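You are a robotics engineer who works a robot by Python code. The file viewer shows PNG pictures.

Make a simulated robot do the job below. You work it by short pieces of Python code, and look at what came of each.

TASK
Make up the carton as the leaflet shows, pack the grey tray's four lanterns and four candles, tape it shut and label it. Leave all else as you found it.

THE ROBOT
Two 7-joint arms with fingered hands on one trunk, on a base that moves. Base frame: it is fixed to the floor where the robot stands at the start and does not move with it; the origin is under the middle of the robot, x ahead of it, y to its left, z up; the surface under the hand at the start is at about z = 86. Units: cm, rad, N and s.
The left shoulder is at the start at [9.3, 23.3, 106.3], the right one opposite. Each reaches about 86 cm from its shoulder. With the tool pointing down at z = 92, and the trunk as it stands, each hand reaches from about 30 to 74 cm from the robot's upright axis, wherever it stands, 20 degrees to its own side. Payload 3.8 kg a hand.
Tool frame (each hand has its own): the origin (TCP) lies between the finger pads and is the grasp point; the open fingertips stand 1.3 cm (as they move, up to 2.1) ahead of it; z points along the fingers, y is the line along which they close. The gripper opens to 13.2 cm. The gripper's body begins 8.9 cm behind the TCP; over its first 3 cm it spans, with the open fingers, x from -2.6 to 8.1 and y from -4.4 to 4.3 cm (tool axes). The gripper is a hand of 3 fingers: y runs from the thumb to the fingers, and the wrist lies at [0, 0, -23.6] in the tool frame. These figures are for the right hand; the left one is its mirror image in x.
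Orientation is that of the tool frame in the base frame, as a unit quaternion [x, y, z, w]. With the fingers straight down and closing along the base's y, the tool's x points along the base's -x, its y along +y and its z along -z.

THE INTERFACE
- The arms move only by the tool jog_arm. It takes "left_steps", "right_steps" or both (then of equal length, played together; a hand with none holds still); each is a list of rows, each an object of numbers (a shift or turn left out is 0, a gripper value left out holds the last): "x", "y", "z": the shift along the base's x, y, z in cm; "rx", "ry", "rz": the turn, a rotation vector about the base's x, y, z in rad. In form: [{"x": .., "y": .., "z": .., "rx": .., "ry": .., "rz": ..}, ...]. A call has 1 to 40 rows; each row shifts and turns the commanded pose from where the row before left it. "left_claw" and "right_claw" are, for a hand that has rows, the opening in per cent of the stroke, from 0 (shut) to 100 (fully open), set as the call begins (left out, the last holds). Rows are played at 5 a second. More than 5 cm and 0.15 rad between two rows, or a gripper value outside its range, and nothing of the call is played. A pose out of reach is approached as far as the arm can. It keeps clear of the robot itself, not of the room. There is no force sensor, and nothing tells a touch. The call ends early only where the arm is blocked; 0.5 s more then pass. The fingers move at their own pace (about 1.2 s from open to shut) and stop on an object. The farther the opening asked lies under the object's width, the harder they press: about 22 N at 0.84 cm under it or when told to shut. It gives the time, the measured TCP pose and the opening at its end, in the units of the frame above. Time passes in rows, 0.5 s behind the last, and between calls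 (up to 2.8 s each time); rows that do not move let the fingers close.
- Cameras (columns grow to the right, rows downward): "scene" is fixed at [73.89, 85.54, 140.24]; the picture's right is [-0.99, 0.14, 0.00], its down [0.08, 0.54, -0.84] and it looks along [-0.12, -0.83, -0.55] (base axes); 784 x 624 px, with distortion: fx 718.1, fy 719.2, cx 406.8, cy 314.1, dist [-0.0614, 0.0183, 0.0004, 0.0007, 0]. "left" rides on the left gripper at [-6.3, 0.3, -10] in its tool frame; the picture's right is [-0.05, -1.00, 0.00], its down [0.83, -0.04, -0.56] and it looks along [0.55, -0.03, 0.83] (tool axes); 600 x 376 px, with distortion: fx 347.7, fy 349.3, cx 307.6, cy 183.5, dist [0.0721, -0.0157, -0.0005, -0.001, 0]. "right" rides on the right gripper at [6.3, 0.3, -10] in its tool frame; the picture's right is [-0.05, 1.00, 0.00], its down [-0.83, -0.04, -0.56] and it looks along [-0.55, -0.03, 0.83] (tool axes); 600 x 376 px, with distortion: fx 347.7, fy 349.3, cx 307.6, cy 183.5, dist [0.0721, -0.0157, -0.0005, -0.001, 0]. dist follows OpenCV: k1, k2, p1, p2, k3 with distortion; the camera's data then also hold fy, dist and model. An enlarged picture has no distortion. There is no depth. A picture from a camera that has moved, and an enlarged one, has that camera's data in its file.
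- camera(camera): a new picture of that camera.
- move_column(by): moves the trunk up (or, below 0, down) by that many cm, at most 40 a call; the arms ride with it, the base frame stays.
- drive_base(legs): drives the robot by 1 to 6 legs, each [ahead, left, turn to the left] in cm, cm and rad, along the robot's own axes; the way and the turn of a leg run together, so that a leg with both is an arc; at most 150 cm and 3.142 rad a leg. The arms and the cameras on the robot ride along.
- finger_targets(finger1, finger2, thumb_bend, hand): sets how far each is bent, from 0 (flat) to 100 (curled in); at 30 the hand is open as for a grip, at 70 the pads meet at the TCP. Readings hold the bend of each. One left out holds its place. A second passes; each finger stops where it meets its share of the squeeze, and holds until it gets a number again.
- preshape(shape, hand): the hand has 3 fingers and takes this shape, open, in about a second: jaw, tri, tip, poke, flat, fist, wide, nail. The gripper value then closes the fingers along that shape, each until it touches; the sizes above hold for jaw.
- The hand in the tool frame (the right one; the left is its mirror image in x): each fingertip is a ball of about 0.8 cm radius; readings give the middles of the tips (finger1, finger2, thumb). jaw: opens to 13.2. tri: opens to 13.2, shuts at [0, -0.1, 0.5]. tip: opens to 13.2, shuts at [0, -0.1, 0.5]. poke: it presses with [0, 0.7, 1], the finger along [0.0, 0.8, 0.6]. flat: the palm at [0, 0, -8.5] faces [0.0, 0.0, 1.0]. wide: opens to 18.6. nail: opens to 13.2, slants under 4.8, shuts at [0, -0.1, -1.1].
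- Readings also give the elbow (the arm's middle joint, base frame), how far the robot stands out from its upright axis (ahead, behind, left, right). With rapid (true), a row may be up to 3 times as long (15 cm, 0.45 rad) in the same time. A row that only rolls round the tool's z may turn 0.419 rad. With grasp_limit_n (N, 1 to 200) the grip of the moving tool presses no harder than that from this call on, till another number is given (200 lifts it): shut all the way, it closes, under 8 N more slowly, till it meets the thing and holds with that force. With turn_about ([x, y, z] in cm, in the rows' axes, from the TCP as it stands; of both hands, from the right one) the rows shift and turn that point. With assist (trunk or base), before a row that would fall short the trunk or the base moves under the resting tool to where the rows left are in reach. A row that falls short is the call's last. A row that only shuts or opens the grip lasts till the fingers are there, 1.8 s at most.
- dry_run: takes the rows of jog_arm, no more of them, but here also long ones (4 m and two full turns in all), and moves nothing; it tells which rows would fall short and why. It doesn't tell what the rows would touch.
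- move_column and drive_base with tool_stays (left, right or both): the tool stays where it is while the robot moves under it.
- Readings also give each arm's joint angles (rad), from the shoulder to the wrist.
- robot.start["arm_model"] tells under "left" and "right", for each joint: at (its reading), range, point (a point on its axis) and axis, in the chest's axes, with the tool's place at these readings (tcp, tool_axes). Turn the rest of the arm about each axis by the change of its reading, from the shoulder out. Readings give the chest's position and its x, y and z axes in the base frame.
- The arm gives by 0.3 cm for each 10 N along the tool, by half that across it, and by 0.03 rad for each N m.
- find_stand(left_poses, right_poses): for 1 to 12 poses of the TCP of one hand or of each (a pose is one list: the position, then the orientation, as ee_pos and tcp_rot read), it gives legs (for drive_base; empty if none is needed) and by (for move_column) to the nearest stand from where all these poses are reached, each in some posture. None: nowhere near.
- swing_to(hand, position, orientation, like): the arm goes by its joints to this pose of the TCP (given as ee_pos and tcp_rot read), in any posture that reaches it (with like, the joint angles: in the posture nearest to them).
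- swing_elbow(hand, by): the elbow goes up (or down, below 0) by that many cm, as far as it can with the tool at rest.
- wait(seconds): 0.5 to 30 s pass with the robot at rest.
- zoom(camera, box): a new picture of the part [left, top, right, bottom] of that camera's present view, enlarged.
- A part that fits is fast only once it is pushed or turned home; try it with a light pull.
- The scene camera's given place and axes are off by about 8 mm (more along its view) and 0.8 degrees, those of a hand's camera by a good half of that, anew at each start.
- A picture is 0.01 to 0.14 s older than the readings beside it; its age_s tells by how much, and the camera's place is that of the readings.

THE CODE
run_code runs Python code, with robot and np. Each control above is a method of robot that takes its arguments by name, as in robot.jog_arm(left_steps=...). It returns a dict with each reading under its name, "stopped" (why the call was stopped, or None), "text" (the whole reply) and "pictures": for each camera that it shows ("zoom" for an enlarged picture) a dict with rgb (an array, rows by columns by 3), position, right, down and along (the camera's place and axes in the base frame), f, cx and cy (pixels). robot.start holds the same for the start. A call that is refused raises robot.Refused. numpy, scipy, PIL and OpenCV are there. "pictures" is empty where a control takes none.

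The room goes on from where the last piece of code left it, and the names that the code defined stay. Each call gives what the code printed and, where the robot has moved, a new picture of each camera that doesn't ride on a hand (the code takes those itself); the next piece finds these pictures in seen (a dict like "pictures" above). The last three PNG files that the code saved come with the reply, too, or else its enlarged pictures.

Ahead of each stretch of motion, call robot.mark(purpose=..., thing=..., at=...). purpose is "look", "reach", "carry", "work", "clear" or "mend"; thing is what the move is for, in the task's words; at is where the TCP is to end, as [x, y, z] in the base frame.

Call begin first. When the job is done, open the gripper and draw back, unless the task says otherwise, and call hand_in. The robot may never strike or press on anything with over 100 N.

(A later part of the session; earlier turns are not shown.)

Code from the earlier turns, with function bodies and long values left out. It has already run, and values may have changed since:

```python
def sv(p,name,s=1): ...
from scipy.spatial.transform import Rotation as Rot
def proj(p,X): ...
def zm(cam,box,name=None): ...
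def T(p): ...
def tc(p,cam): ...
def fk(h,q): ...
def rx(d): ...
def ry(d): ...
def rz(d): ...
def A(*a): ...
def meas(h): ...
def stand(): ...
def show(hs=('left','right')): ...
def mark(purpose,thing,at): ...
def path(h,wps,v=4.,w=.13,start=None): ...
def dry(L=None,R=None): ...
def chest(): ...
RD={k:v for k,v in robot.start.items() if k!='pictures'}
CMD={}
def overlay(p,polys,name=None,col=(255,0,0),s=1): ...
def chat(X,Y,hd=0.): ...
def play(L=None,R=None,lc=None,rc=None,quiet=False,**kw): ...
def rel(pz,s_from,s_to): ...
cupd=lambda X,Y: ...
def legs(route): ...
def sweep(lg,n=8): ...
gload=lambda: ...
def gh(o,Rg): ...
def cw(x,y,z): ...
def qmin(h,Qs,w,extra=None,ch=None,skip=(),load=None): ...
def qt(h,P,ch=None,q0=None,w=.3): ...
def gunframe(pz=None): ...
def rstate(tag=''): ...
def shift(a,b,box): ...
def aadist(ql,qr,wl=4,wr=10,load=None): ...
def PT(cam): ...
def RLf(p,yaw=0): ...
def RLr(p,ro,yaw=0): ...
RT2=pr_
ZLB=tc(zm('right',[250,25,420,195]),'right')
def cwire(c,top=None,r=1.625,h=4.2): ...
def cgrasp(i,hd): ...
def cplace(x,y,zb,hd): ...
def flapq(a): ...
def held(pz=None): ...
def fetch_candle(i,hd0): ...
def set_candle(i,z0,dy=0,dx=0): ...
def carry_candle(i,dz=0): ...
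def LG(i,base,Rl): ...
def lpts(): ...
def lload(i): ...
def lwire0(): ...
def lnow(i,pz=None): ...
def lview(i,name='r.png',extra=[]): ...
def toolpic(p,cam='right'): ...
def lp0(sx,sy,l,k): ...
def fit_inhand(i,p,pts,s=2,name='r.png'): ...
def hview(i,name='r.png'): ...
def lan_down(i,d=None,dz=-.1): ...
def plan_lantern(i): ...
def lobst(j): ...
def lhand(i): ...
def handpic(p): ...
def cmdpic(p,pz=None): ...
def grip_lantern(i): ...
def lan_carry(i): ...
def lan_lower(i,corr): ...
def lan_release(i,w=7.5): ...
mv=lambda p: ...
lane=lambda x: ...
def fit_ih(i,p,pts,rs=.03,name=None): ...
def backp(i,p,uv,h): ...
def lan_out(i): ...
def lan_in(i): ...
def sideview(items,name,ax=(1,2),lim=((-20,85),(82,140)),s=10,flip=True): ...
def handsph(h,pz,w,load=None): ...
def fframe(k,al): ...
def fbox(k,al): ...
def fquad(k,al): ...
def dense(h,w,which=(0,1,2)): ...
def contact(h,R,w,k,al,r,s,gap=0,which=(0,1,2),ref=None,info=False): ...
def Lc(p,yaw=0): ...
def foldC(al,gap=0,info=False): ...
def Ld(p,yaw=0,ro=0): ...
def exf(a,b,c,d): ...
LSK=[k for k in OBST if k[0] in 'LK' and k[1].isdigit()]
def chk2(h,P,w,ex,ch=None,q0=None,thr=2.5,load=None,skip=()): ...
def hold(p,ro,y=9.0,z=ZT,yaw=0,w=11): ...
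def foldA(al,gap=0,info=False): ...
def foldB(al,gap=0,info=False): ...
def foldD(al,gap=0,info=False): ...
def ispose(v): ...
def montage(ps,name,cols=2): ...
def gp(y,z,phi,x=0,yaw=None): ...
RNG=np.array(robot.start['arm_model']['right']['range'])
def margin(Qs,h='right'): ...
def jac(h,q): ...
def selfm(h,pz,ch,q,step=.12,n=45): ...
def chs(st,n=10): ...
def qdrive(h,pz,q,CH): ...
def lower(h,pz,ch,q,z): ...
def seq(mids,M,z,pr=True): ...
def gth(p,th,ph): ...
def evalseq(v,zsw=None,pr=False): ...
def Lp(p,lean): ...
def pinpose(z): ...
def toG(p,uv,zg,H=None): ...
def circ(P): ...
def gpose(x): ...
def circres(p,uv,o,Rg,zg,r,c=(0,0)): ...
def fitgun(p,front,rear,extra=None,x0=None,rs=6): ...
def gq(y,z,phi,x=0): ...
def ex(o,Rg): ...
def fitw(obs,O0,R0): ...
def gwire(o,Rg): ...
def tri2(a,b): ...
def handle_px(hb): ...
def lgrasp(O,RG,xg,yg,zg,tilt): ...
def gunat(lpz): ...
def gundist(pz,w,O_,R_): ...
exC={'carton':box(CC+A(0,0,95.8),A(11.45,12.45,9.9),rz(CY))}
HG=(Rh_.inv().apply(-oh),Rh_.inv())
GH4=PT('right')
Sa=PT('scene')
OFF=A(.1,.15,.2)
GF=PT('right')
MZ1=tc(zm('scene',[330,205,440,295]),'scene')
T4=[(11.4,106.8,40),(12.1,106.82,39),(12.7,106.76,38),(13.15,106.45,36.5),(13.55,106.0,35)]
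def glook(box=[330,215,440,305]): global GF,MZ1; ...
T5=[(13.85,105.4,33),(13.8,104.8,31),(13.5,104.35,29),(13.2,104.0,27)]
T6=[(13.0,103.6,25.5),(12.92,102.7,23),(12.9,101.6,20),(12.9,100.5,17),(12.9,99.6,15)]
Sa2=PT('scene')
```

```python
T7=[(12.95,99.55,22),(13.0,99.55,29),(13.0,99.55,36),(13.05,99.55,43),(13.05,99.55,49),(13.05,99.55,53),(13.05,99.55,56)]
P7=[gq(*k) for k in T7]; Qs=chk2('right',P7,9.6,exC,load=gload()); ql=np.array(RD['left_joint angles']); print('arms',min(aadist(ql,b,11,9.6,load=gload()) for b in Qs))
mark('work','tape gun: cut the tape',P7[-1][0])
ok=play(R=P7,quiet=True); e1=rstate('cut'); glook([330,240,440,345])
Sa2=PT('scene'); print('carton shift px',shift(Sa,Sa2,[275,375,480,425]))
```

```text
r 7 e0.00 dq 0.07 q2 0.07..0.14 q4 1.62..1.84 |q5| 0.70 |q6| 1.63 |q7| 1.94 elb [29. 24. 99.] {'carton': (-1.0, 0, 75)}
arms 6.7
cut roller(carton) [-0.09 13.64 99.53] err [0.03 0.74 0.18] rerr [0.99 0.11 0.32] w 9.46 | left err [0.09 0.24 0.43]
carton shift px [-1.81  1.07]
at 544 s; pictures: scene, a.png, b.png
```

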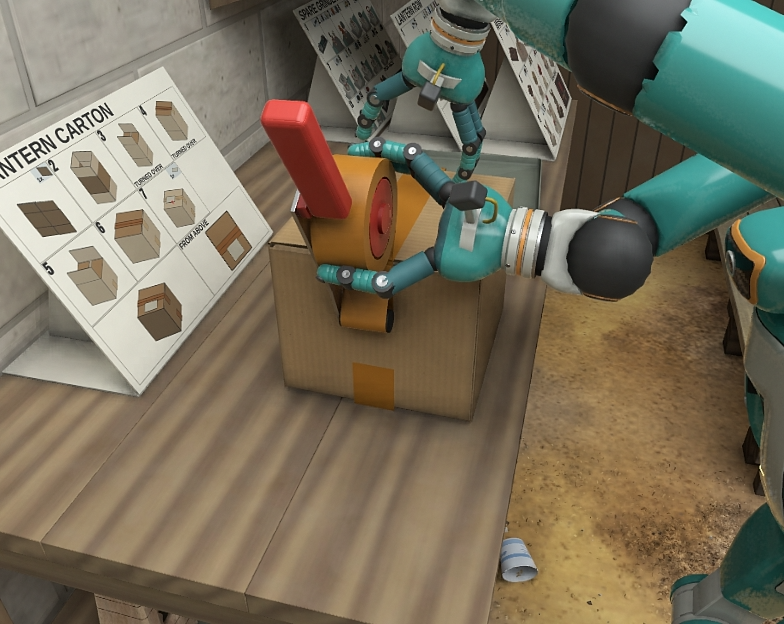

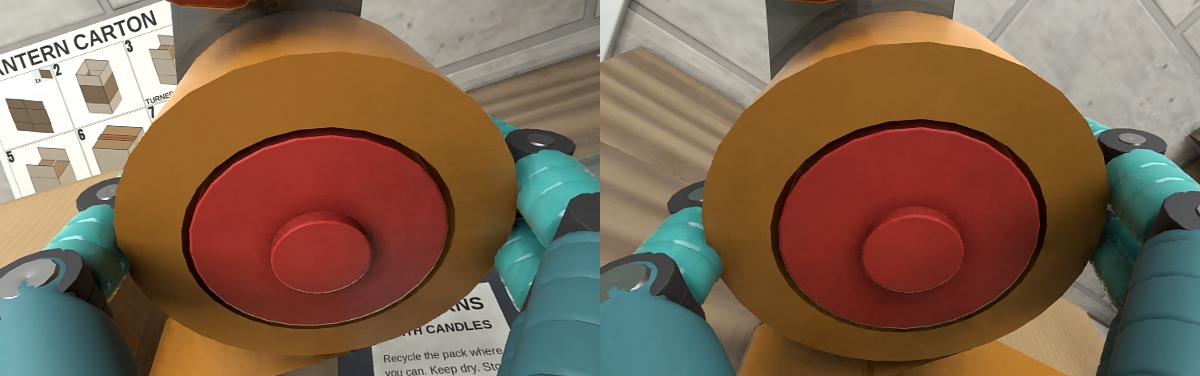

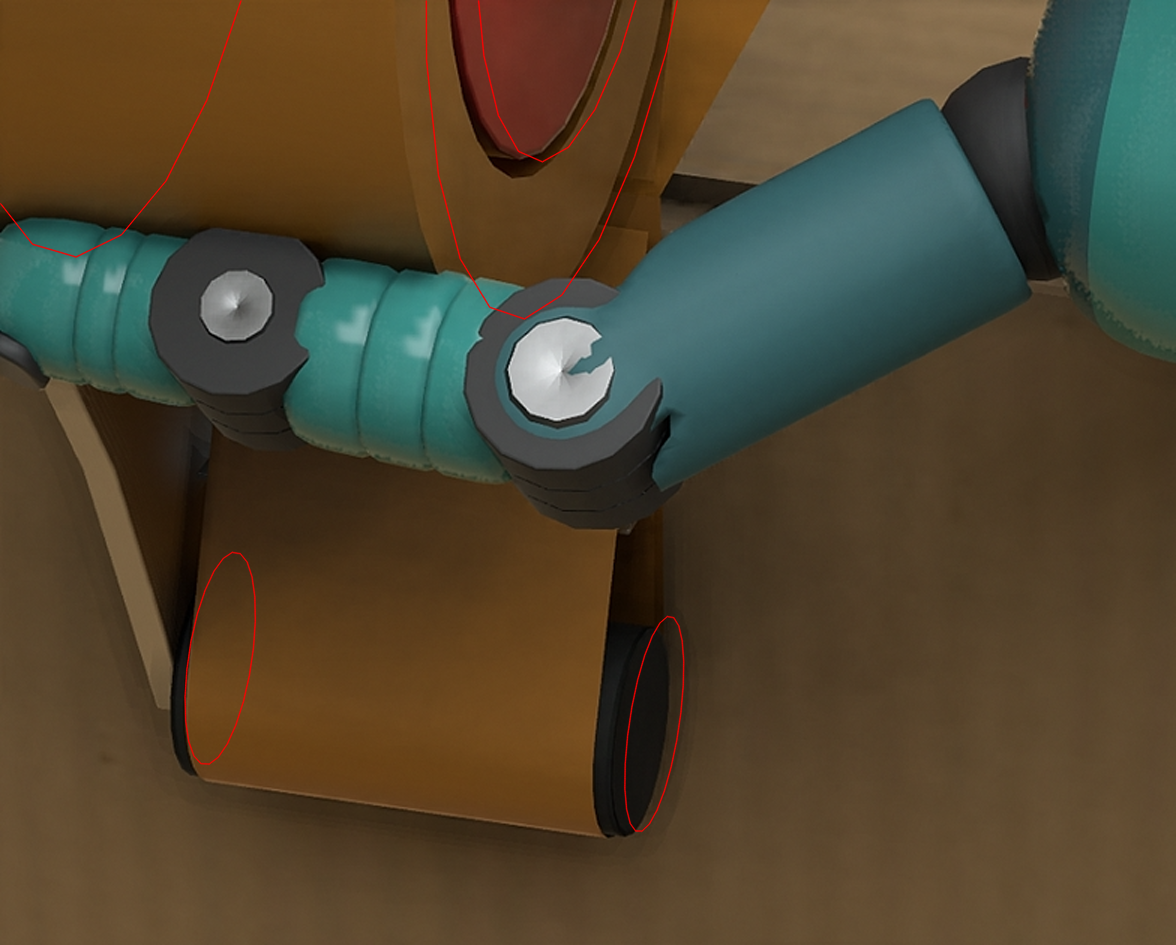

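```python
import inspect
show()
S0=PT('scene'); overlay(S0,[],'a.png',s=1.3)
MZ=tc(zm('scene',[300,190,480,335]),'scene'); overlay(MZ,[],'b.png',s=1.5)
GF=PT('right'); LF=PT('left'); montage([GF,LF],'c.png')
print(HG, OFF)
```

```text
t 543.9 stopped None stand [ 1.2  45.06  0.  ]
left [ 54.77  28.35 109.29] err [0.09 0.24 0.43] rerr [-0.24  0.04 -0.21] w 11.02 q [ 2.08  0.23 -1.48  0.99 -1.41  1.25  1.16] elb [ 33.23  58.93 130.56]
right [ 55.58  50.31 111.71] err [0.04 0.53 0.2 ] rerr [0.99 0.11 0.32] w 9.46 q [ 1.04  0.14 -0.94  1.83 -0.69 -1.59  1.97] elb [29.09 24.36 99.29]
(array([ 0.09, -0.01, -0.76]), Rotation.from_matrix(array([[-0.14,  0.99,  0.06],
                            [ 0.99,  0.14,  0.01],
                            [-0.  ,  0.06, -1.  ]]))) [0.1  0.15 0.2 ]
at 544 s; pictures: a.png, b.png, c.png
```

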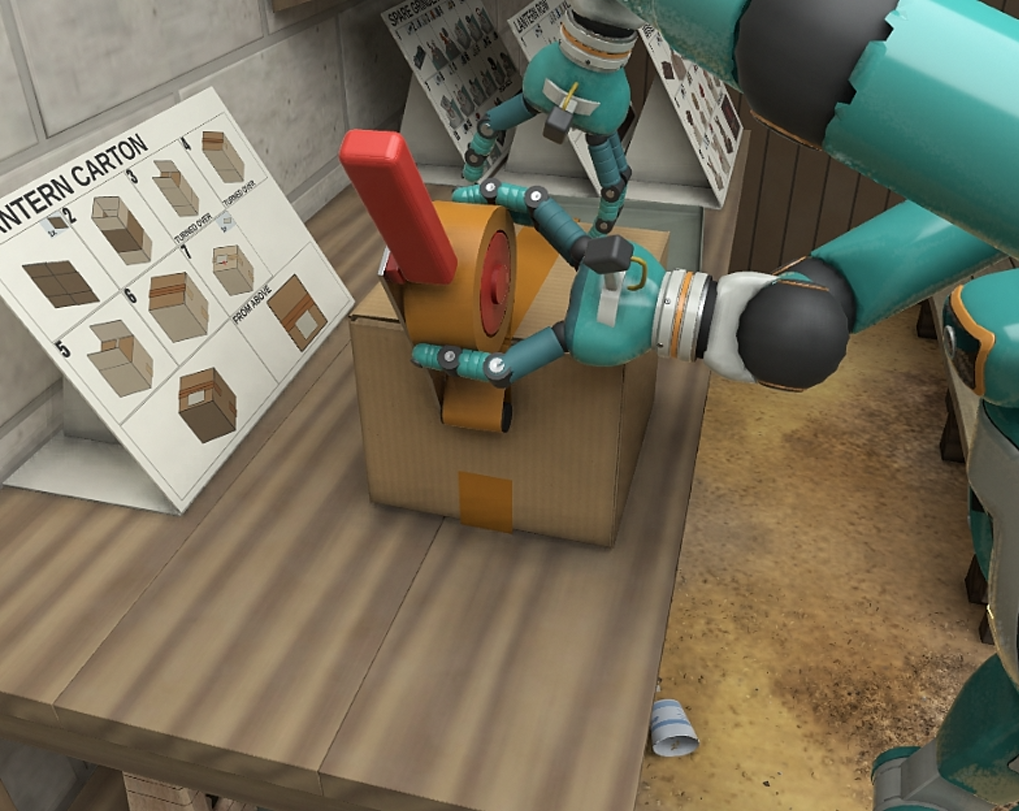

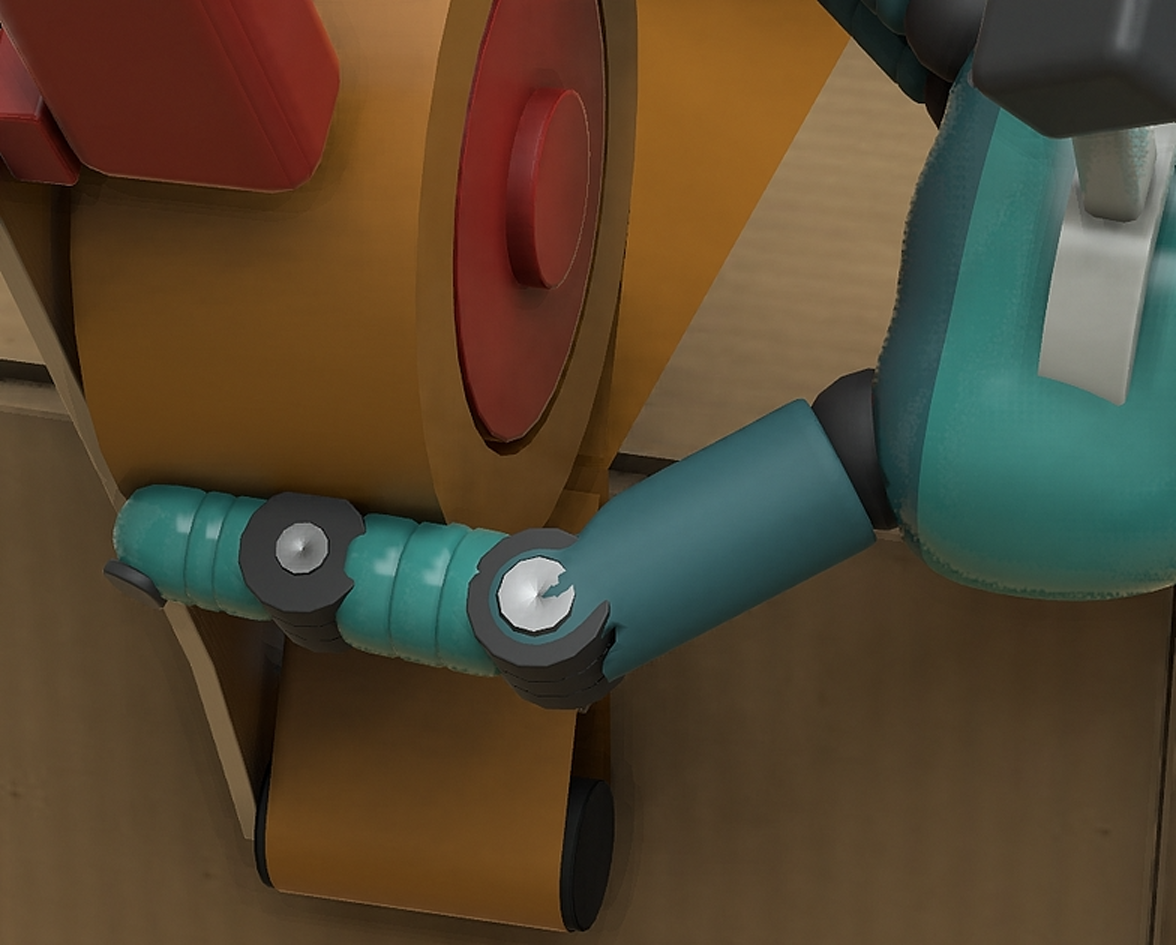

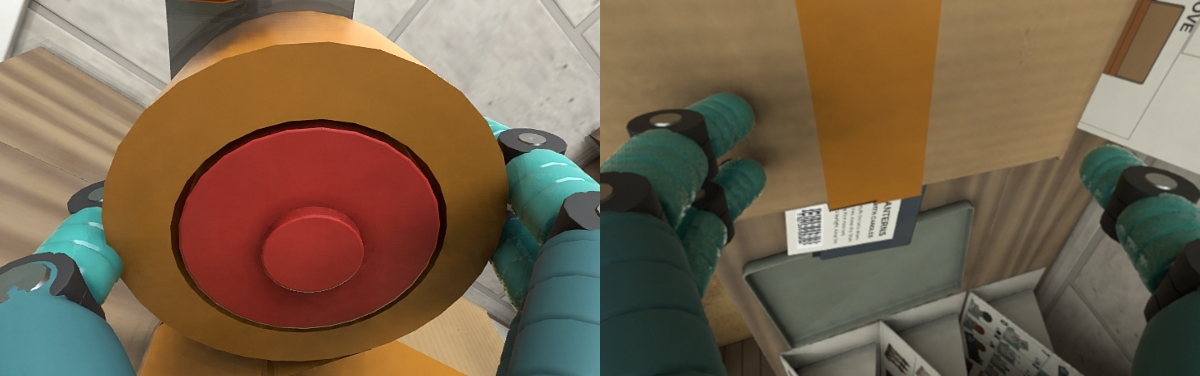

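```python
P=path('right',[gq(15.0,99.7,56)],v=1.0)
Qs=chk2('right',P,9.5,{},thr=1.0)
print(len(P)); dry(R=P)
mark('clear','tape gun off the carton wall',P[-1][0])
play(R=P)
MZ=tc(zm('scene',[310,220,460,350]),'scene'); overlay(MZ,[],'b.png',s=1.3)
GF=PT('right'); montage([GH4,GF],'a.png')
```

```text
r 2 e0.00 dq 0.03 q2 0.10..0.13 q4 1.78..1.81 |q5| 0.70 |q6| 1.59 |q7| 1.96 elb [ 29.  26. 100.] {}
2
every row is in reach
right fingertips at the last pose, as now bent (base frame): [[70.2, 24.1, 116.3], [69.4, 22.6, 114.6], [73.6, 31.0, 107.7]]
t 544.7 stopped None stand [ 1.2  45.06 -0.  ]
right [ 55.62  51.86 111.81] err [0.05 0.13 0.15] rerr [0.17 0.26 0.11] w 9.46 q [ 1.06  0.09 -0.94  1.78 -0.7  -1.59  1.96] elb [29.13 25.73 99.42]
at 545 s; pictures: scene, b.png, a.png
```

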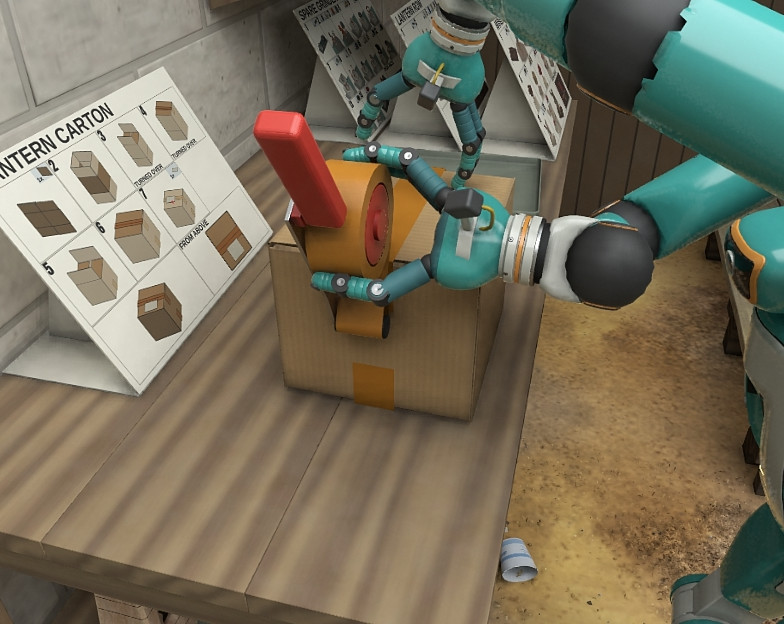

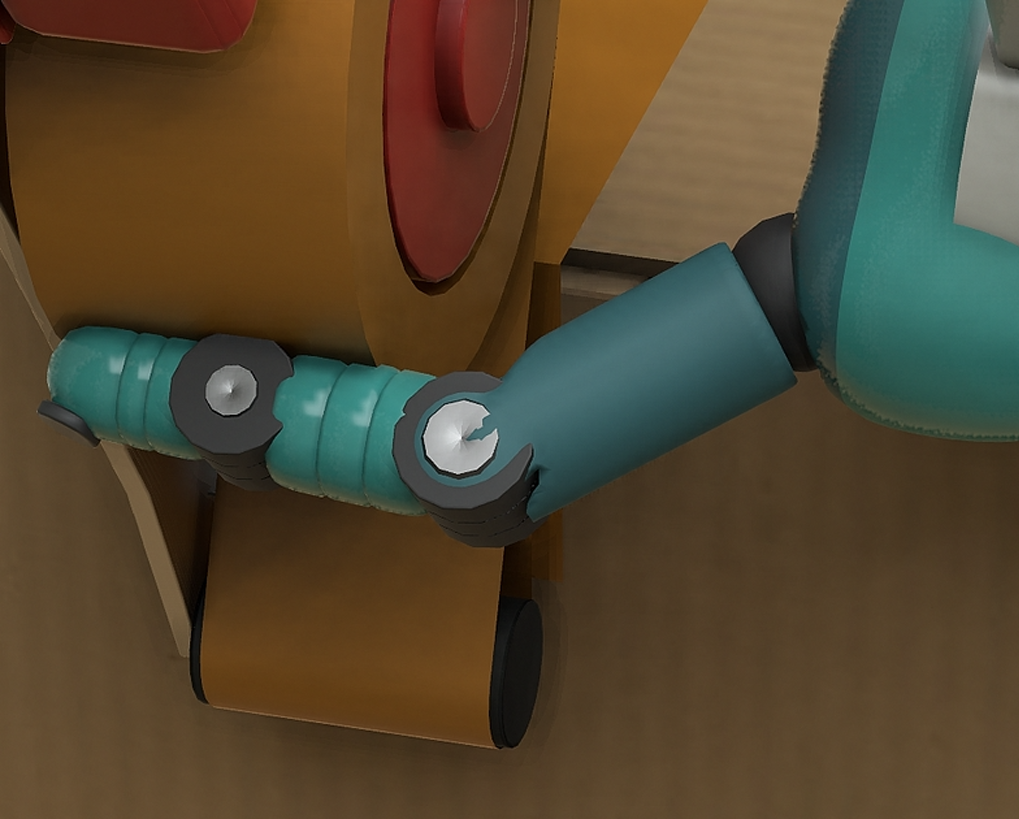

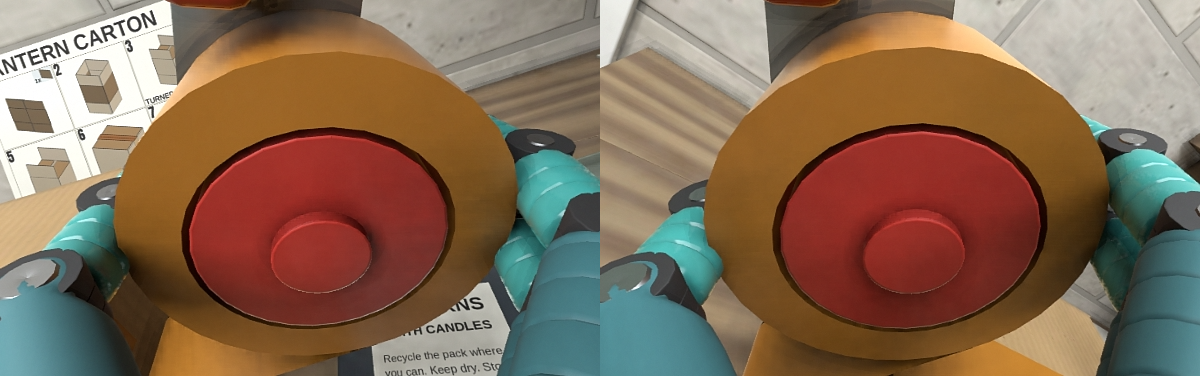

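```python
Z1=zm('scene',[120,170,270,350]); sv(Z1,'a.png')
overlay(ZLB,[],'b.png',s=1.0); overlay(RT2,[],'c.png',s=1.5)
print(ZLB['position'],RT2['position'])
```

```text
[ 38.76  -1.75 123.6 ] [ 38.76  -1.75 123.6 ]
at 545 s; pictures: a.png, b.png, c.png
```

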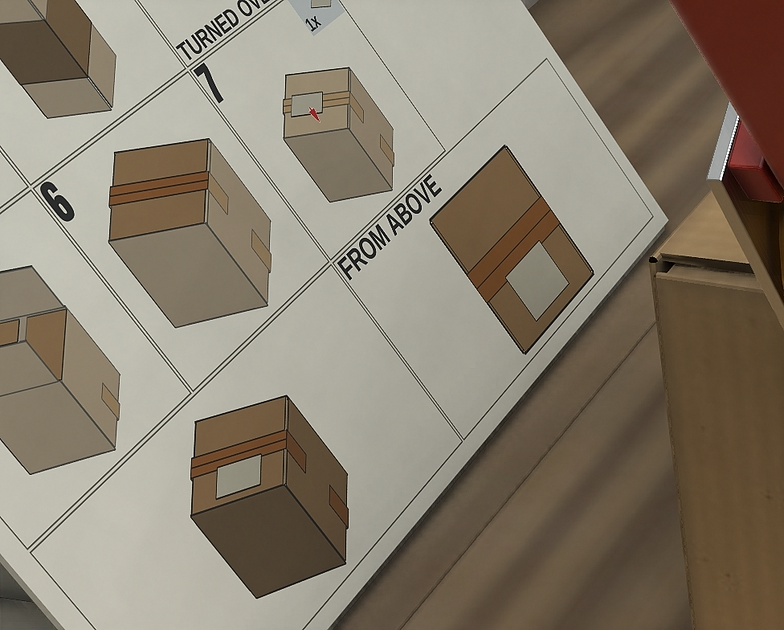

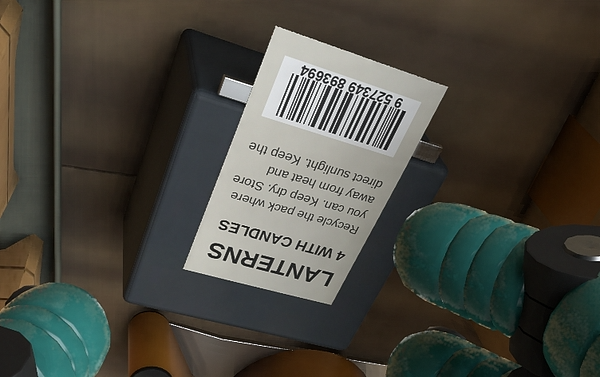

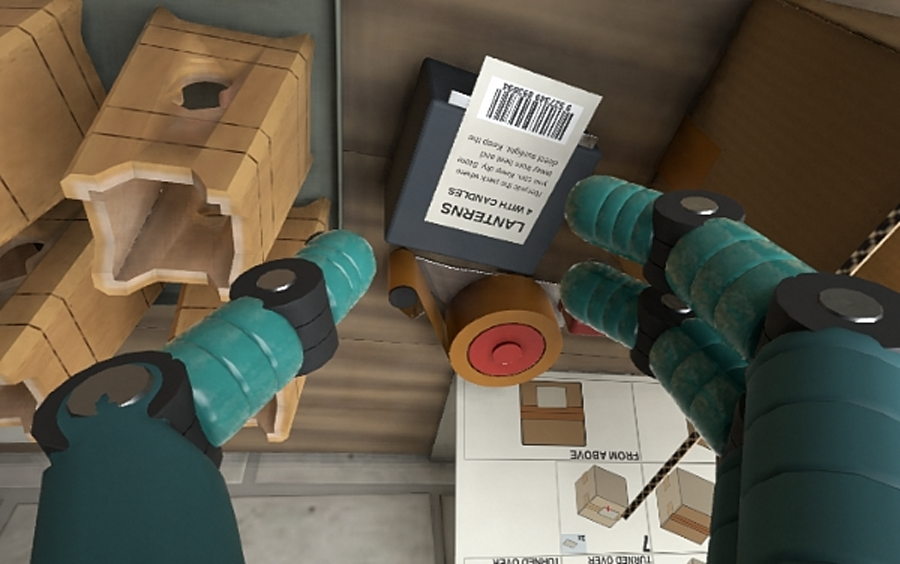

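```python
print(chest()[0], CMD['left'][0], CMD['left'][1].as_matrix().round(2))
SG=(22.5,31.3,np.radians(24)); chG=chat(*SG); print(chG[0])
Rl=CMD['left'][1]
WL=[(A(53.5,30,118),Rl),(A(48,39,128),Rl),(A(43,52,130),rz(12)*Rl),(A(40,66,122),rz(25)*Rl)]
PL=path('left',WL,v=4.0); QL=chk2('left',PL,18.6,exC,thr=4)
qr0=np.array(RD['right_joint angles'])
print([aadist(q,qr0,18.6,9.5,gload()) for q in QL])
o0,Rg0=gunframe(CMD['right']); print(o0)
# target in the riding frame
for tgt in [(78,15,110),(77,15.5,108),(76,12,108)]:
    pz=gh(tgt,ry(-9)*rz(40)); r=rel(pz,SG,stand()); print(r[0].round(1), gunframe(r)[1].as_euler('zyx',degrees=True).round(0))
```

```text
[ -0.47  45.15 118.14] [ 54.68  28.11 108.86] [[-0.08 -0.94  0.33]
 [-0.98  0.02 -0.17]
 [ 0.16 -0.34 -0.93]]
[ 20.94  30.71 118.14]
l 16 e0.00 dq 0.12 q2 0.25..1.45 q4 0.97..2.10 |q5| 1.38 |q6| 1.63 |q7| 1.54 elb [ 18.  92. 137.] {'carton': (1.3, 0, 20)}
[9.4, 10.8, 12.4, 13.0, 13.1, 12.6, 12.8, 11.9, 11.5, 10.8, 10.5, 8.1, 5.3, 3.5, 3.7, 5.7]
[ 54.81  51.82 111.62]
[ 45.4   7.5 109.3] [16. -8. -4.]
[ 44.7   8.3 107.3] [16. -8. -4.]
[ 42.3   5.5 107.3] [16. -8. -4.]
at 545 s; pictures: none, as the robot has not moved
```

```python
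WL=[(A(53.5,30,118),Rl),(A(47,39,129),Rl),(A(40,52,132),rz(12)*Rl),(A(35,68,124),rz(25)*Rl)]
PL=path('left',WL,v=4.5); QL=chk2('left',PL,18.6,exC,thr=4)
print([aadist(q,qr0,18.6,9.5,gload()) for q in QL])
RIDE=gh((77,13,107.5),ry(-9)*rz(42)); r4=rel(RIDE,SG,stand()); print(r4[0])
WR=[gth((54.5,53,118.5),82,47),gth((52.5,42,120),60,30),gth((49,24,116),30,12),r4]
PR=path('right',WR,v=4.0,w=.11); QR=chk2('right',PR,9.5,exC,thr=6,load=gload())
print(QR[::3].round(2))
c,Rc=chest(); print(np.array([c+Rc@fk('right',q)[2][3] for q in QR[::3]]).round(0))
CH=chs((22.5,31.3,24),10)
print([round(qmin('right',[QR[-1]],9.5,exC,ch=ch_,skip=LSK,load=gload()),1) for ch_ in CH])
print([round(qmin('left',[QL[-1]],18.6,exC,ch=ch_,skip=LSK),1) for ch_ in CH])
print([cupd(*s[:2]) for s in sweep(legs([(22.5,31.3,24)]),10)])
GH=A(88.42,-15.19,89.15)
WH=[gh((79,9,99),ry(-7)*rz(42)),gh((82,3,95),rz(36)*ry(-4)),gh((85,-4,92.3),rz(22)*ry(-2)),gh((87.3,-11,91.0),rz(5)),gh(GH+A(0,0,.6),Rot.identity())]
PH=path('right',WH,v=3.5,start=RIDE); QH=chk2('right',PH,9.5,exC,ch=chG,q0=QR[-1],thr=6,load=gload())
c,Rc=chG; print(np.array([c+Rc@fk('right',q)[2][3] for q in QH]).round(0)); print(QH[-1].round(2))
```

```text
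l 16 e0.00 dq 0.13 q2 0.25..1.57 q4 0.97..2.19 |q5| 1.38 |q6| 1.67 |q7| 1.56 elb [ 14.  94. 137.] {'carton': (1.3, 0, 20)}
[9.4, 10.8, 12.4, 13.1, 13.3, 13.2, 13.8, 13.4, 12.6, 12.2, 12.5, 10.6, 8.6, 8.0, 8.9, 9.8]
[ 43.66   6.06 106.76]
r 19 e0.01 dq 0.16 q2 0.11..1.28 q4 1.84..2.21 |q5| 1.42 |q6| 2.00 |q7| 1.81 elb [ 18.  -7. 114.] {'carton': (0.1, 2, 75)}
[[ 1.13  0.11 -0.89  1.84 -0.57 -1.62  1.81]
 [ 1.19  0.24 -0.69  2.06 -0.15 -1.71  1.46]
 [ 1.2   0.4  -0.46  2.18  0.29 -1.83  1.2 ]
 [ 1.15  0.58 -0.22  2.19  0.73 -1.98  1.02]
 [ 1.12  0.87 -0.15  2.08  1.16 -2.    0.88]
 [ 0.97  1.09 -0.11  2.01  1.35 -2.    0.55]
 [ 0.82  1.28 -0.14  1.92  1.42 -1.99  0.18]]
[[ 31.  26. 102.]
 [ 33.  22. 105.]
 [ 33.  17. 107.]
 [ 32.  10. 108.]
 [ 29.   2. 112.]
 [ 23.  -4. 113.]
 [ 18.  -7. 114.]]
[3.5, 1.2, 0.3, 0.2, -0.0, -0.3, -0.8, -1.3, -2.0, -2.1]
[24.5, 23.5, 22.5, 21.6, 20.7, 19.9, 19.1, 18.5, 17.9, 17.4]
[49.2, 46.7, 44.3, 41.9, 39.6, 37.4, 35.3, 33.3, 31.4, 29.8]
r 14 e0.00 dq 0.13 q2 1.28..1.33 q4 0.81..1.91 |q5| 1.39 |q6| 1.91 |q7| 0.19 elb [ 57. -11. 112.] {'table': (0.9, 13, 75), 'printer': (4.8, 5, 74), 'leaflet': (2.5, 4, 28), 'wall': (5.8, 13, 30), 'leaf0': (4.3, 13, 77), 'shelf': (5.2, 0, 13), 'bracket': (2.8, 10, 19), 'rimF': (5.7, 6, 36), 'rimL': (5.8, 6, 36), 'carton': (-1.4, 0, 74)}
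[[ 58. -11. 114.]
 [ 57. -12. 113.]
 [ 56. -13. 112.]
 [ 55. -13. 112.]
 [ 55. -14. 112.]
 [ 55. -14. 112.]
 [ 54. -14. 112.]
 [ 55. -14. 112.]
 [ 55. -14. 111.]
 [ 55. -14. 112.]
 [ 55. -13. 112.]
 [ 56. -13. 112.]
 [ 57. -12. 112.]
 [ 57. -11. 112.]]
[ 0.66  1.28 -0.23  0.81  1.22 -1.57 -0.19]
at 545 s; pictures: none, as the robot has not moved
```

```python
print(RNG.T)
RIDE=gh((77,11,111),ry(-14)*rz(40)); r4=rel(RIDE,SG,stand()); print(r4[0])
WR=[gth((54.8,54.8,117.5),87,52),gth((54,51,123.5),74,40),gth((52,38,122),55,27),gth((48.5,21,116.5),30,12),r4]
PR=path('right',WR,v=4.0,w=.11); QR=chk2('right',PR,9.5,exC,thr=6,load=gload()); print(margin(QR).round(2))
print([round(qmin('right',[q],9.5,exC,skip=LSK,load=gload()),1) for q in QR])
print([round(qmin('right',[QR[-1]],9.5,exC,ch=ch_,skip=LSK,load=gload()),1) for ch_ in CH])
WH=[gh((79.5,7,100),ry(-8)*rz(40)),gh((82.3,2,95),rz(34)*ry(-4)),gh((85,-4,92.5),rz(22)*ry(-2)),gh((87.3,-11,91.2),rz(5)),gh(GH+A(0,0,.8),Rot.identity())]
PH=path('right',WH,v=3.5,start=RIDE); QH=chk2('right',PH,9.5,exC,ch=chG,q0=QR[-1],thr=6,load=gload())
# simultaneous: left starts first
for d in (4,6,8,10):
    n=max(len(QL),len(QR)+d); print(d,min(aadist(QL[min(i,len(QL)-1)],QR[min(max(i-d,0),len(QR)-1)] if i>=d else qr0,18.6,9.5,gload()) for i in range(n)))
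# does the right camera see the right tail on the way?
tail=np.array([cw(x,-12.45,z) for x,z in((-2.4,105),(2.4,105),(2.4,99.5),(-2.4,99.5))])
GF=PT('right')
for i,pz in enumerate(PR[10:]+PH):
    cp=cmdpic(GF,pz); print(i,cp['position'].round(0),((tail.mean(0)-cp['position'])@cp['along']).round(0),proj(cp,tail.mean(0)).round(0))
```

```text
[[-1.15 -0.4  -2.57  0.03 -2.86 -2.01 -3.  ]
 [ 2.97  2.57  2.57  2.51  2.86  2.01  3.  ]]
[ 42.9    4.2  110.28]
r 20 e0.01 dq 0.19 q2 0.04..1.36 q4 1.76..2.19 |q5| 1.43 |q6| 2.00 |q7| 1.88 elb [ 16.  -8. 116.] {'carton': (1.8, 2, 77)}
[1.66 0.44 1.66 0.32 1.43 0.01 1.13]
[2.1, 3.1, 1.8, 2.8, 4.6, 4.4, 4.9, 5.0, 5.1, 4.6, 4.1, 5.3, 6.6, 6.2, 7.1, 6.6, 5.6, 4.9, 5.2, 6.9]
[4.5, 2.8, 2.4, 2.3, 2.1, 1.5, 0.4, 0.6, 0.6, 0.3]
r 15 e0.00 dq 0.13 q2 1.28..1.37 q4 0.81..1.94 |q5| 1.41 |q6| 1.92 |q7| 0.19 elb [ 57. -11. 112.] {'table': (1.1, 14, 75), 'printer': (5.0, 5, 74), 'leaflet': (3.1, 5, 20), 'wall': (5.8, 14, 30), 'leaf0': (4.3, 14, 76), 'shelf': (2.3, 0, 13), 'bracket': (2.6, 11, 19), 'rimF': (5.8, 7, 36), 'rimL': (5.9, 6, 36), 'carton': (-0.3, 0, 74)}
4 -1.9
6 -2.9
8 -1.0
10 0.9
0 [ 43.  36. 128.] 29.0 [[204. 240.]]
1 [ 43.  32. 127.] 28.0 [[218. 188.]]
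2 [ 43.  29. 126.] 27.0 [[238. 134.]]
3 [ 42.  26. 126.] 25.0 [[265.  77.]]
4 [ 42.  24. 125.] 23.0 [[296.  23.]]
5 [ 41.  21. 124.] 21.0 [[340. -35.]]
6 [ 40.  19. 123.] 19.0 [[ 402. -102.]]
7 [ 39.  16. 121.] 17.0 [[ 489. -179.]]
8 [ 38.  14. 120.] 15.0 [[ 613. -270.]]
9 [ 37.  11. 119.] 12.0 [[-10000. -10000.]]
10 [ 70.  14. 117.] -2.0 [[-10000. -10000.]]
11 [ 71.  13. 114.] -4.0 [[-10000. -10000.]]
12 [ 72.  12. 112.] -7.0 [[-10000. -10000.]]
13 [ 73.  11. 109.] -9.0 [[-10000. -10000.]]
14 [ 74.  10. 108.] -11.0 [[-10000. -10000.]]
15 [ 75.   8. 106.] -12.0 [[-10000. -10000.]]
16 [ 77.   7. 105.] -14.0 [[-10000. -10000.]]
17 [ 78.   5. 104.] -15.0 [[-10000. -10000.]]
18 [ 80.   3. 103.] -17.0 [[-10000. -10000.]]
19 [ 81.   2. 102.] -18.0 [[-10000. -10000.]]
20 [ 82.  -0. 102.] -19.0 [[-10000. -10000.]]
21 [ 84.  -2. 101.] -20.0 [[-10000. -10000.]]
22 [ 85.  -4. 101.] -20.0 [[-10000. -10000.]]
23 [ 86.  -6. 100.] -21.0 [[-10000. -10000.]]
24 [ 87.  -8. 100.] -22.0 [[-10000. -10000.]]
at 545 s; pictures: none, as the robot has not moved
```

```python
import itertools
res=[]
CH4=CH[1::2]
for X,Y,z,th,yaw,ph in itertools.product((78,81),(7,11),(109,113),(22,34),(25,40),(15,28)):
    RIDE=gh((X,Y,z),ry(-th)*rz(yaw)*rx(ph)); r4=rel(RIDE,SG,stand())
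    WR=[gth((54.8,55.5,117.5),87,52),gth((54.5,51.5,124),76,42),gth((53.5,38,123),62,32),gth((51,21,117.5),44,22),r4]
    PR=path('right',WR,v=6.0,w=.2); QR,e=qt('right',PR)
    WH=[gh((80,6,100),ry(-11)*rz(36)*rx(7)),gh((82.3,2,95),rz(32)*ry(-4)*rx(2))]
    PH=path('right',WH,v=5,w=.2,start=RIDE); QH,e2=qt('right',PH,ch=chG,q0=QR[-1])
    m=margin(np.r_[QR,QH]).min()
    d=min(min(qmin('right',[QR[-1]],9.5,exC,ch=ch_,skip=LSK,load=gload()) for ch_ in CH4),qmin('right',QH,9.5,exC,ch=chG,skip=LSK,load=gload()))
    res.append((round(d,1),round(m,2),X,Y,z,th,yaw,ph))
res.sort(key=lambda t:-min(t[0]/3,t[1]/.1)); 
for r in res[:12]: print(r)
```

```text
(0.7, np.float64(0.05), 81, 11, 113, 34, 25, 15)
(0.4, np.float64(0.01), 78, 11, 109, 22, 40, 15)
(0.5, np.float64(0.01), 78, 11, 113, 34, 40, 15)
(0.6, np.float64(0.01), 81, 11, 109, 22, 25, 15)
(0.5, np.float64(0.01), 81, 11, 109, 22, 40, 15)
(0.2, np.float64(0.01), 78, 11, 113, 34, 25, 15)
(0.1, np.float64(0.04), 81, 11, 113, 34, 40, 15)
(0.0, np.float64(0.07), 81, 11, 109, 34, 40, 15)
(-0.2, np.float64(0.07), 81, 11, 109, 34, 25, 15)
(-0.5, np.float64(0.04), 78, 7, 109, 34, 25, 15)
(-0.5, np.float64(0.01), 78, 11, 109, 22, 25, 15)
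(-0.6, np.float64(0.06), 78, 11, 109, 34, 25, 15)
at 545 s; pictures: none, as the robot has not moved
```

```python
def plan_home(M,verbose=True):
    WR=[gth((54.8,55.5,117.5),87,52),gth((55.5,51.5,124),76,42),gth((60,38,121.5),58,30),gth((68.5,22,114.5),42,20),M]
    PR=path('right',WR,v=4.0,w=.11); QR=chk2('right',PR,9.5,exC,thr=5,load=gload()); print(margin(QR).round(2))
    QD,e=qdrive('right',M,QR[-1],CH); print('drive e',round(e,2),margin(QD).round(2),[round(qmin('right',[q],9.5,exC,ch=ch_,skip=LSK,load=gload()),1) for q,ch_ in zip(QD,CH)])
    print(np.array([ch_[0]+ch_[1]@fk('right',q)[2][3] for q,ch_ in zip(QD,CH)]).round(0)[[0,3,6,9]].tolist())
    WH=[gh((81.5,1,95.5),ry(-9)*rz(14)*rx(4)),gh((85,-6,92.7),rz(9)*ry(-3)),gh((87.5,-12,91.2),rz(3)),gh(GH+A(0,0,.8),Rot.identity())]
    PH=path('right',WH,v=3.5,start=M); QH=chk2('right',PH,9.5,exC,ch=chG,q0=QD[-1],thr=5,load=gload()); print(margin(QH).round(2))
    return PR,QR,QD,PH,QH
for M in (gh((76,10,101),ry(-24)*rz(12)*rx(10)),gh((75,12,103),ry(-30)*rz(8)*rx(12))):
    r=plan_home(M); print()
```

```text
r 19 e1.63 dq 0.39 q2 0.02..0.72 q4 0.19..1.98 |q5| 0.96 |q6| 1.68 |q7| 1.88 elb [ 35.  14. 120.] {'carton': (0.3, 18, 74)}
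[1.42 0.42 1.66 0.16 1.91 0.33 1.12]
drive e 0.01 [1.41 1.09 2.22 0.32 1.72 0.26 2.47] [1.1, 1.1, 1.1, 1.1, 1.1, 1.1, 1.1, 1.1, 1.1, 1.1]
[[37.0, 9.0, 117.0], [40.0, -2.0, 109.0], [45.0, -9.0, 106.0], [51.0, -14.0, 105.0]]
r 11 e0.00 dq 0.20 q2 1.14..1.24 q4 0.81..2.08 |q5| 1.21 |q6| 1.74 |q7| 0.45 elb [ 58. -11. 111.] {'table': (1.1, 10, 75), 'leaflet': (3.0, 7, 74), 'leaf0': (4.3, 10, 76), 'bracket': (2.5, 7, 19), 'rimF': (4.9, 4, 36), 'carton': (2.5, 0, 74)}
[1.4  1.33 2.28 0.43 1.65 0.26 2.55]

r 19 e0.01 dq 0.31 q2 0.02..0.72 q4 0.53..1.98 |q5| 0.96 |q6| 1.68 |q7| 1.88 elb [ 34.  11. 117.] {'carton': (0.5, 17, 74)}
[1.56 0.42 1.66 0.49 1.91 0.33 1.12]
drive e 0.01 [1.43 1.15 2.23 0.2  1.79 0.23 2.37] [0.8, 0.8, 0.8, 0.8, 0.8, 0.8, 0.8, 0.8, 0.8, 0.8]
[[35.0, 6.0, 112.0], [39.0, -3.0, 107.0], [45.0, -9.0, 105.0], [51.0, -13.0, 103.0]]
r 12 e0.00 dq 0.20 q2 1.08..1.23 q4 0.81..2.21 |q5| 1.19 |q6| 1.76 |q7| 0.55 elb [ 58. -11. 111.] {'table': (1.1, 11, 75), 'leaflet': (3.0, 8, 74), 'leaf0': (4.3, 11, 76), 'bracket': (2.5, 8, 19), 'rimF': (4.9, 5, 36), 'carton': (2.0, 0, 74)}
[1.4  1.34 2.23 0.31 1.67 0.24 2.46]
at 545 s; pictures: none, as the robot has not moved
```

```python
M=gh((75,12,105),ry(-28)*rz(0)*rx(14))
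PR,QR,QD,PH,QH=plan_home(M)
WL=[(A(53.5,30,118),Rl),(A(47,39,129),Rl),(A(41,53,133),rz(12)*Rl),(A(37,68,129),rz(25)*Rl),(A(35,80,119),rz(35)*Rl)]
PL=path('left',WL,v=4.6); QL=chk2('left',PL,18.6,exC,thr=4); print(margin(QL,'left').round(2))
for d in (8,10,12,14,16):
    n=max(len(QL),len(QR)+d); D=[aadist(QL[min(i,len(QL)-1)],QR[min(i-d,len(QR)-1)] if i>=d else qr0,18.6,9.5,gload()) for i in range(n)]; print(d,min(D),int(np.argmin(D)))
print([round(qmin('left',[QL[-1]],18.6,exC,ch=ch_,skip=LSK),1) for ch_ in CH], rel(PL[-1],stand(),SG)[0])
```

```text
r 18 e0.02 dq 0.42 q2 0.02..0.72 q4 0.45..1.98 |q5| 0.95 |q6| 1.68 |q7| 1.88 elb [ 34.  11. 118.] {'carton': (2.0, 11, 75)}
[1.5  0.42 1.66 0.42 1.91 0.33 1.12]
drive e 0.01 [1.48 1.15 2.18 0.22 1.75 0.17 2.24] [3.0, 3.0, 3.0, 3.0, 3.0, 3.0, 3.0, 3.0, 3.0, 3.0]
[[35.0, 6.0, 113.0], [40.0, -2.0, 108.0], [46.0, -8.0, 105.0], [52.0, -12.0, 103.0]]
r 12 e0.00 dq 0.20 q2 1.06..1.22 q4 0.81..2.19 |q5| 1.18 |q6| 1.81 |q7| 0.64 elb [ 58. -11. 111.] {'table': (1.1, 11, 75), 'leaflet': (3.0, 8, 74), 'leaf0': (4.3, 11, 76), 'bracket': (2.5, 8, 19), 'rimF': (4.9, 5, 36), 'carton': (3.6, 0, 74)}
[1.43 1.35 2.19 0.32 1.68 0.19 2.36]
l 19 e0.00 dq 0.12 q2 0.25..1.90 q4 0.97..2.25 |q5| 1.38 |q6| 1.74 |q7| 1.47 elb [  6.  99. 131.] {'carton': (1.3, 0, 20)}
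[0.57 0.66 1.1  0.26 1.48 0.26 1.53]
8 0.6 11
10 3.1 12
12 5.5 13
14 7.2 15
16 9.1 12
[29.5, 28.6, 27.8, 27.0, 26.2, 25.5, 24.8, 24.1, 23.4, 22.8] [ 39.08  77.01 119.  ]
at 545 s; pictures: none, as the robot has not moved
```

```python
WL=[(A(53.5,30,118),Rl),(A(47,39,129),Rl),(A(41,53,133),rz(12)*Rl),(A(37.5,66,130),rz(24)*Rl),(A(35.5,76,123),rz(32)*Rl)]
PL=path('left',WL,v=4.6); QL=chk2('left',PL,18.6,exC,thr=4)
M=gh((74.5,12,105.5),ry(-29)*rx(14))
WR=[gth((54.8,55.5,117.5),87,52),gth((55.5,51.5,124.3),76,42),gth((60,38,122.5),58,30),gth((68.3,22,115),42,20),M]
PR=path('right',WR,v=3.6,w=.10); QR=chk2('right',PR,9.5,exC,thr=5,load=gload())
d=12; n=max(len(QL),len(QR)+d); print(min(aadist(QL[min(i,len(QL)-1)],QR[min(i-d,len(QR)-1)] if i>=d else qr0,18.6,9.5,gload()) for i in range(n)))
PRp=[CMD['right']]*d+PR
dry(L=PL,R=PRp)
```

```text
l 17 e0.00 dq 0.13 q2 0.25..1.76 q4 0.97..2.18 |q5| 1.38 |q6| 1.75 |q7| 1.48 elb [ 10.  97. 134.] {'carton': (1.3, 0, 20)}
r 20 e0.01 dq 0.28 q2 0.02..0.72 q4 0.59..1.97 |q5| 0.96 |q6| 1.68 |q7| 1.88 elb [ 34.  10. 117.] {'carton': (2.3, 11, 75)}
6.2
every row is in reach
left fingertips at the last pose, as now bent (base frame): [[55.8, 57.3, 120.1], [56.0, 55.0, 120.5], [67.8, 57.9, 124.8]]
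right fingertips at the last pose, as now bent (base frame): [[79.1, -16.7, 107.7], [78.7, -19.1, 107.5], [69.5, -15.6, 101.3]]
at 545 s; pictures: scene
```

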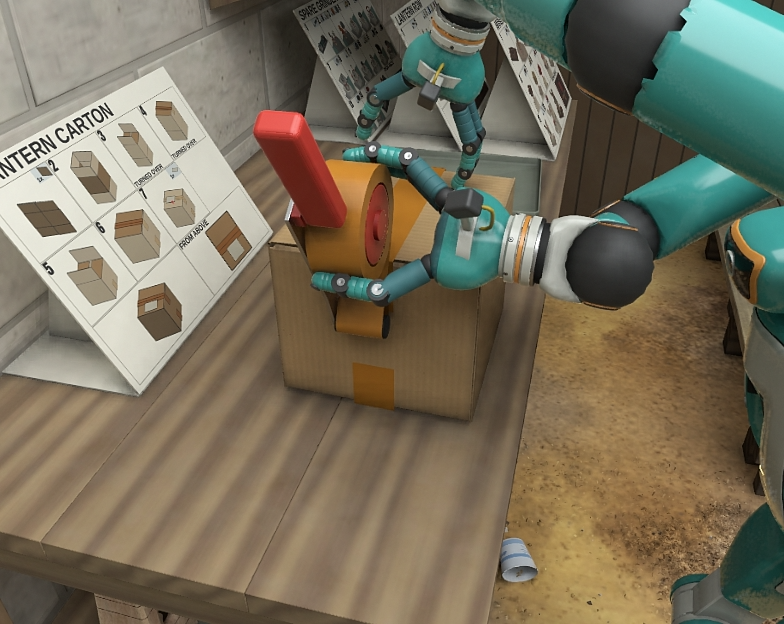

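```python
mark('clear','left hand off the carton',PL[-1][0])
ok=play(L=PL[:12],quiet=True)
if ok:
    mark('carry','tape gun back to its place',M[0])
    ok=play(L=PL[12:],R=PR[:6])
MZ=tc(zm('scene',[255,130,535,430]),'scene'); overlay(MZ,[],'b.png',s=1.4)
GF=PT('right'); montage([GH4,GF],'a.png')
```

```text
t 550.4 stopped None stand [ 1.2  45.06 -0.  ]
left [ 35.55  75.89 123.15] err [ 0.05 -0.11  0.15] rerr [ 0.13 -0.08 -0.56] w 11.0 q [ 2.25  1.76 -1.37  2.18 -1.18  1.69  1.43] elb [  9.93  97.59 134.04]
right [ 57.71  48.26 123.85] err [0.34 0.06 0.13] rerr [ 0.19  0.23 -0.15] w 9.46 q [ 1.29  0.23 -0.56  1.94 -0.04 -1.67  1.35] elb [ 34.08  22.73 108.02]
at 550 s; pictures: scene, b.png, a.png
```

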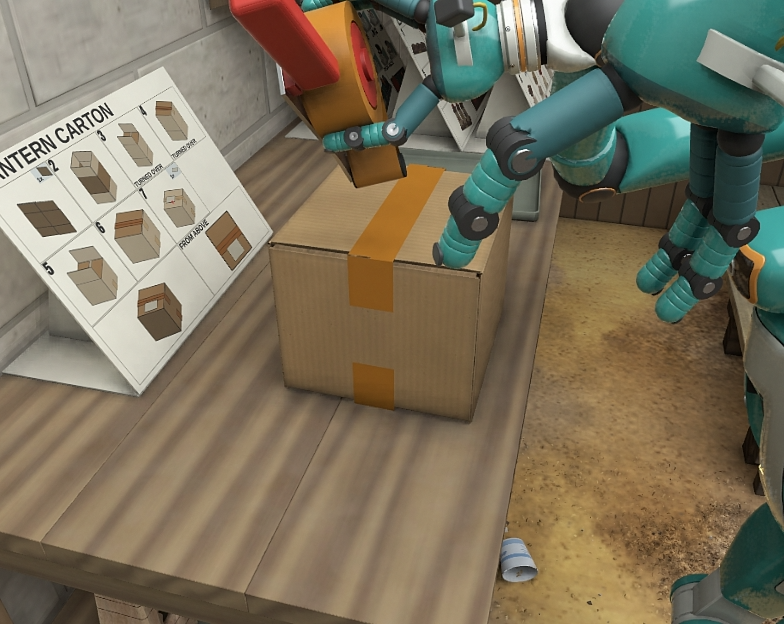

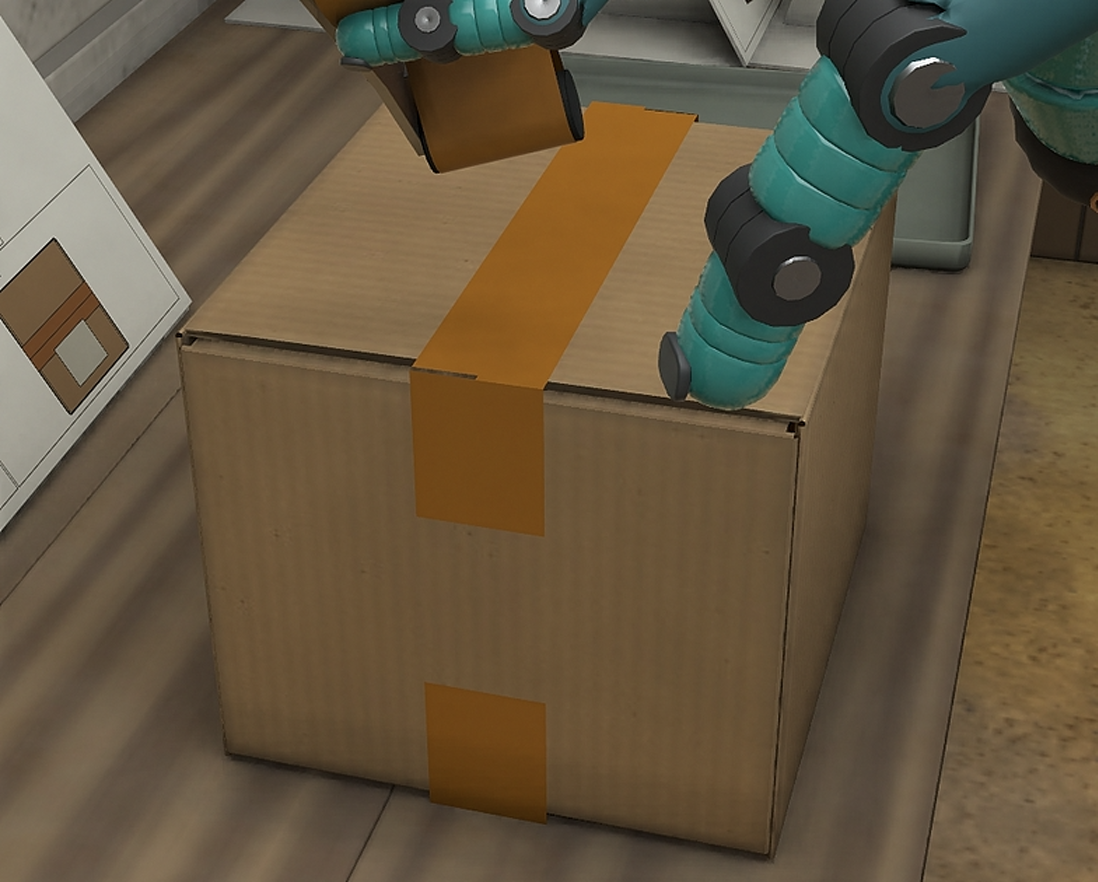

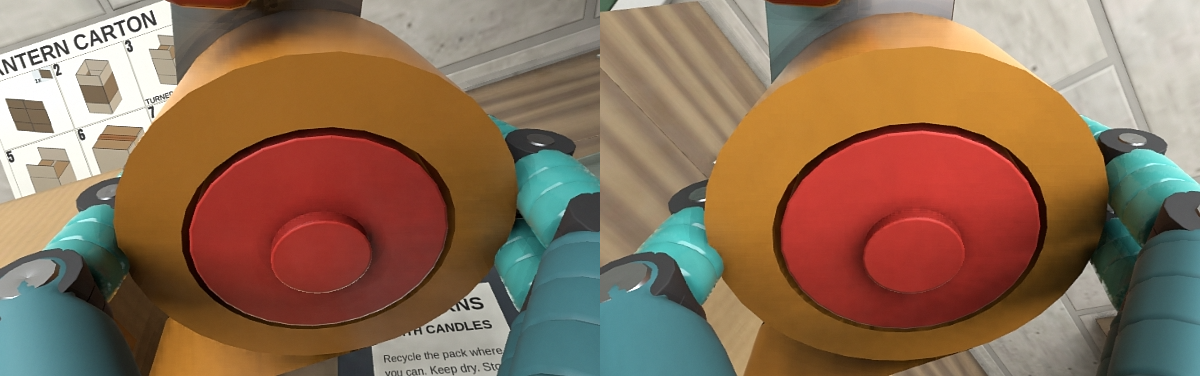

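```python
ok=play(R=PR[6:])
qn=np.array(RD['right_joint angles'])
QD,e=qdrive('right',meas('right'),qn,CH); print('drive e',round(e,2),margin(QD).round(2),[round(qmin('right',[q],9.5,exC,ch=ch_,skip=LSK,load=gload()),1) for q,ch_ in zip(QD,CH)])
print(np.array([ch_[0]+ch_[1]@fk('right',q)[2][3] for q,ch_ in zip(QD,CH)]).round(0).tolist())
GF=PT('right'); montage([GH4,GF],'a.png')
```

```text
t 554.3 stopped None stand [ 1.2  45.06 -0.  ]
right [ 75.45  12.25 105.02] err [0.51 0.07 0.12] rerr [-0.14  0.28 -0.24] w 9.54 q [ 1.43  0.67 -0.24  0.55  0.94 -1.35 -0.26] elb [ 34.22  10.55 117.52]
drive e 0.01 [1.5  1.15 2.18 0.21 1.75 0.15 2.24] [3.3, 3.3, 3.3, 3.3, 3.3, 3.3, 3.3, 3.3, 3.3, 3.3]
[[35.0, 6.0, 113.0], [37.0, 3.0, 111.0], [38.0, 0.0, 109.0], [40.0, -2.0, 108.0], [42.0, -5.0, 107.0], [44.0, -6.0, 106.0], [46.0, -8.0, 105.0], [48.0, -10.0, 104.0], [50.0, -11.0, 104.0], [52.0, -12.0, 103.0]]
at 554 s; pictures: scene, a.png
```

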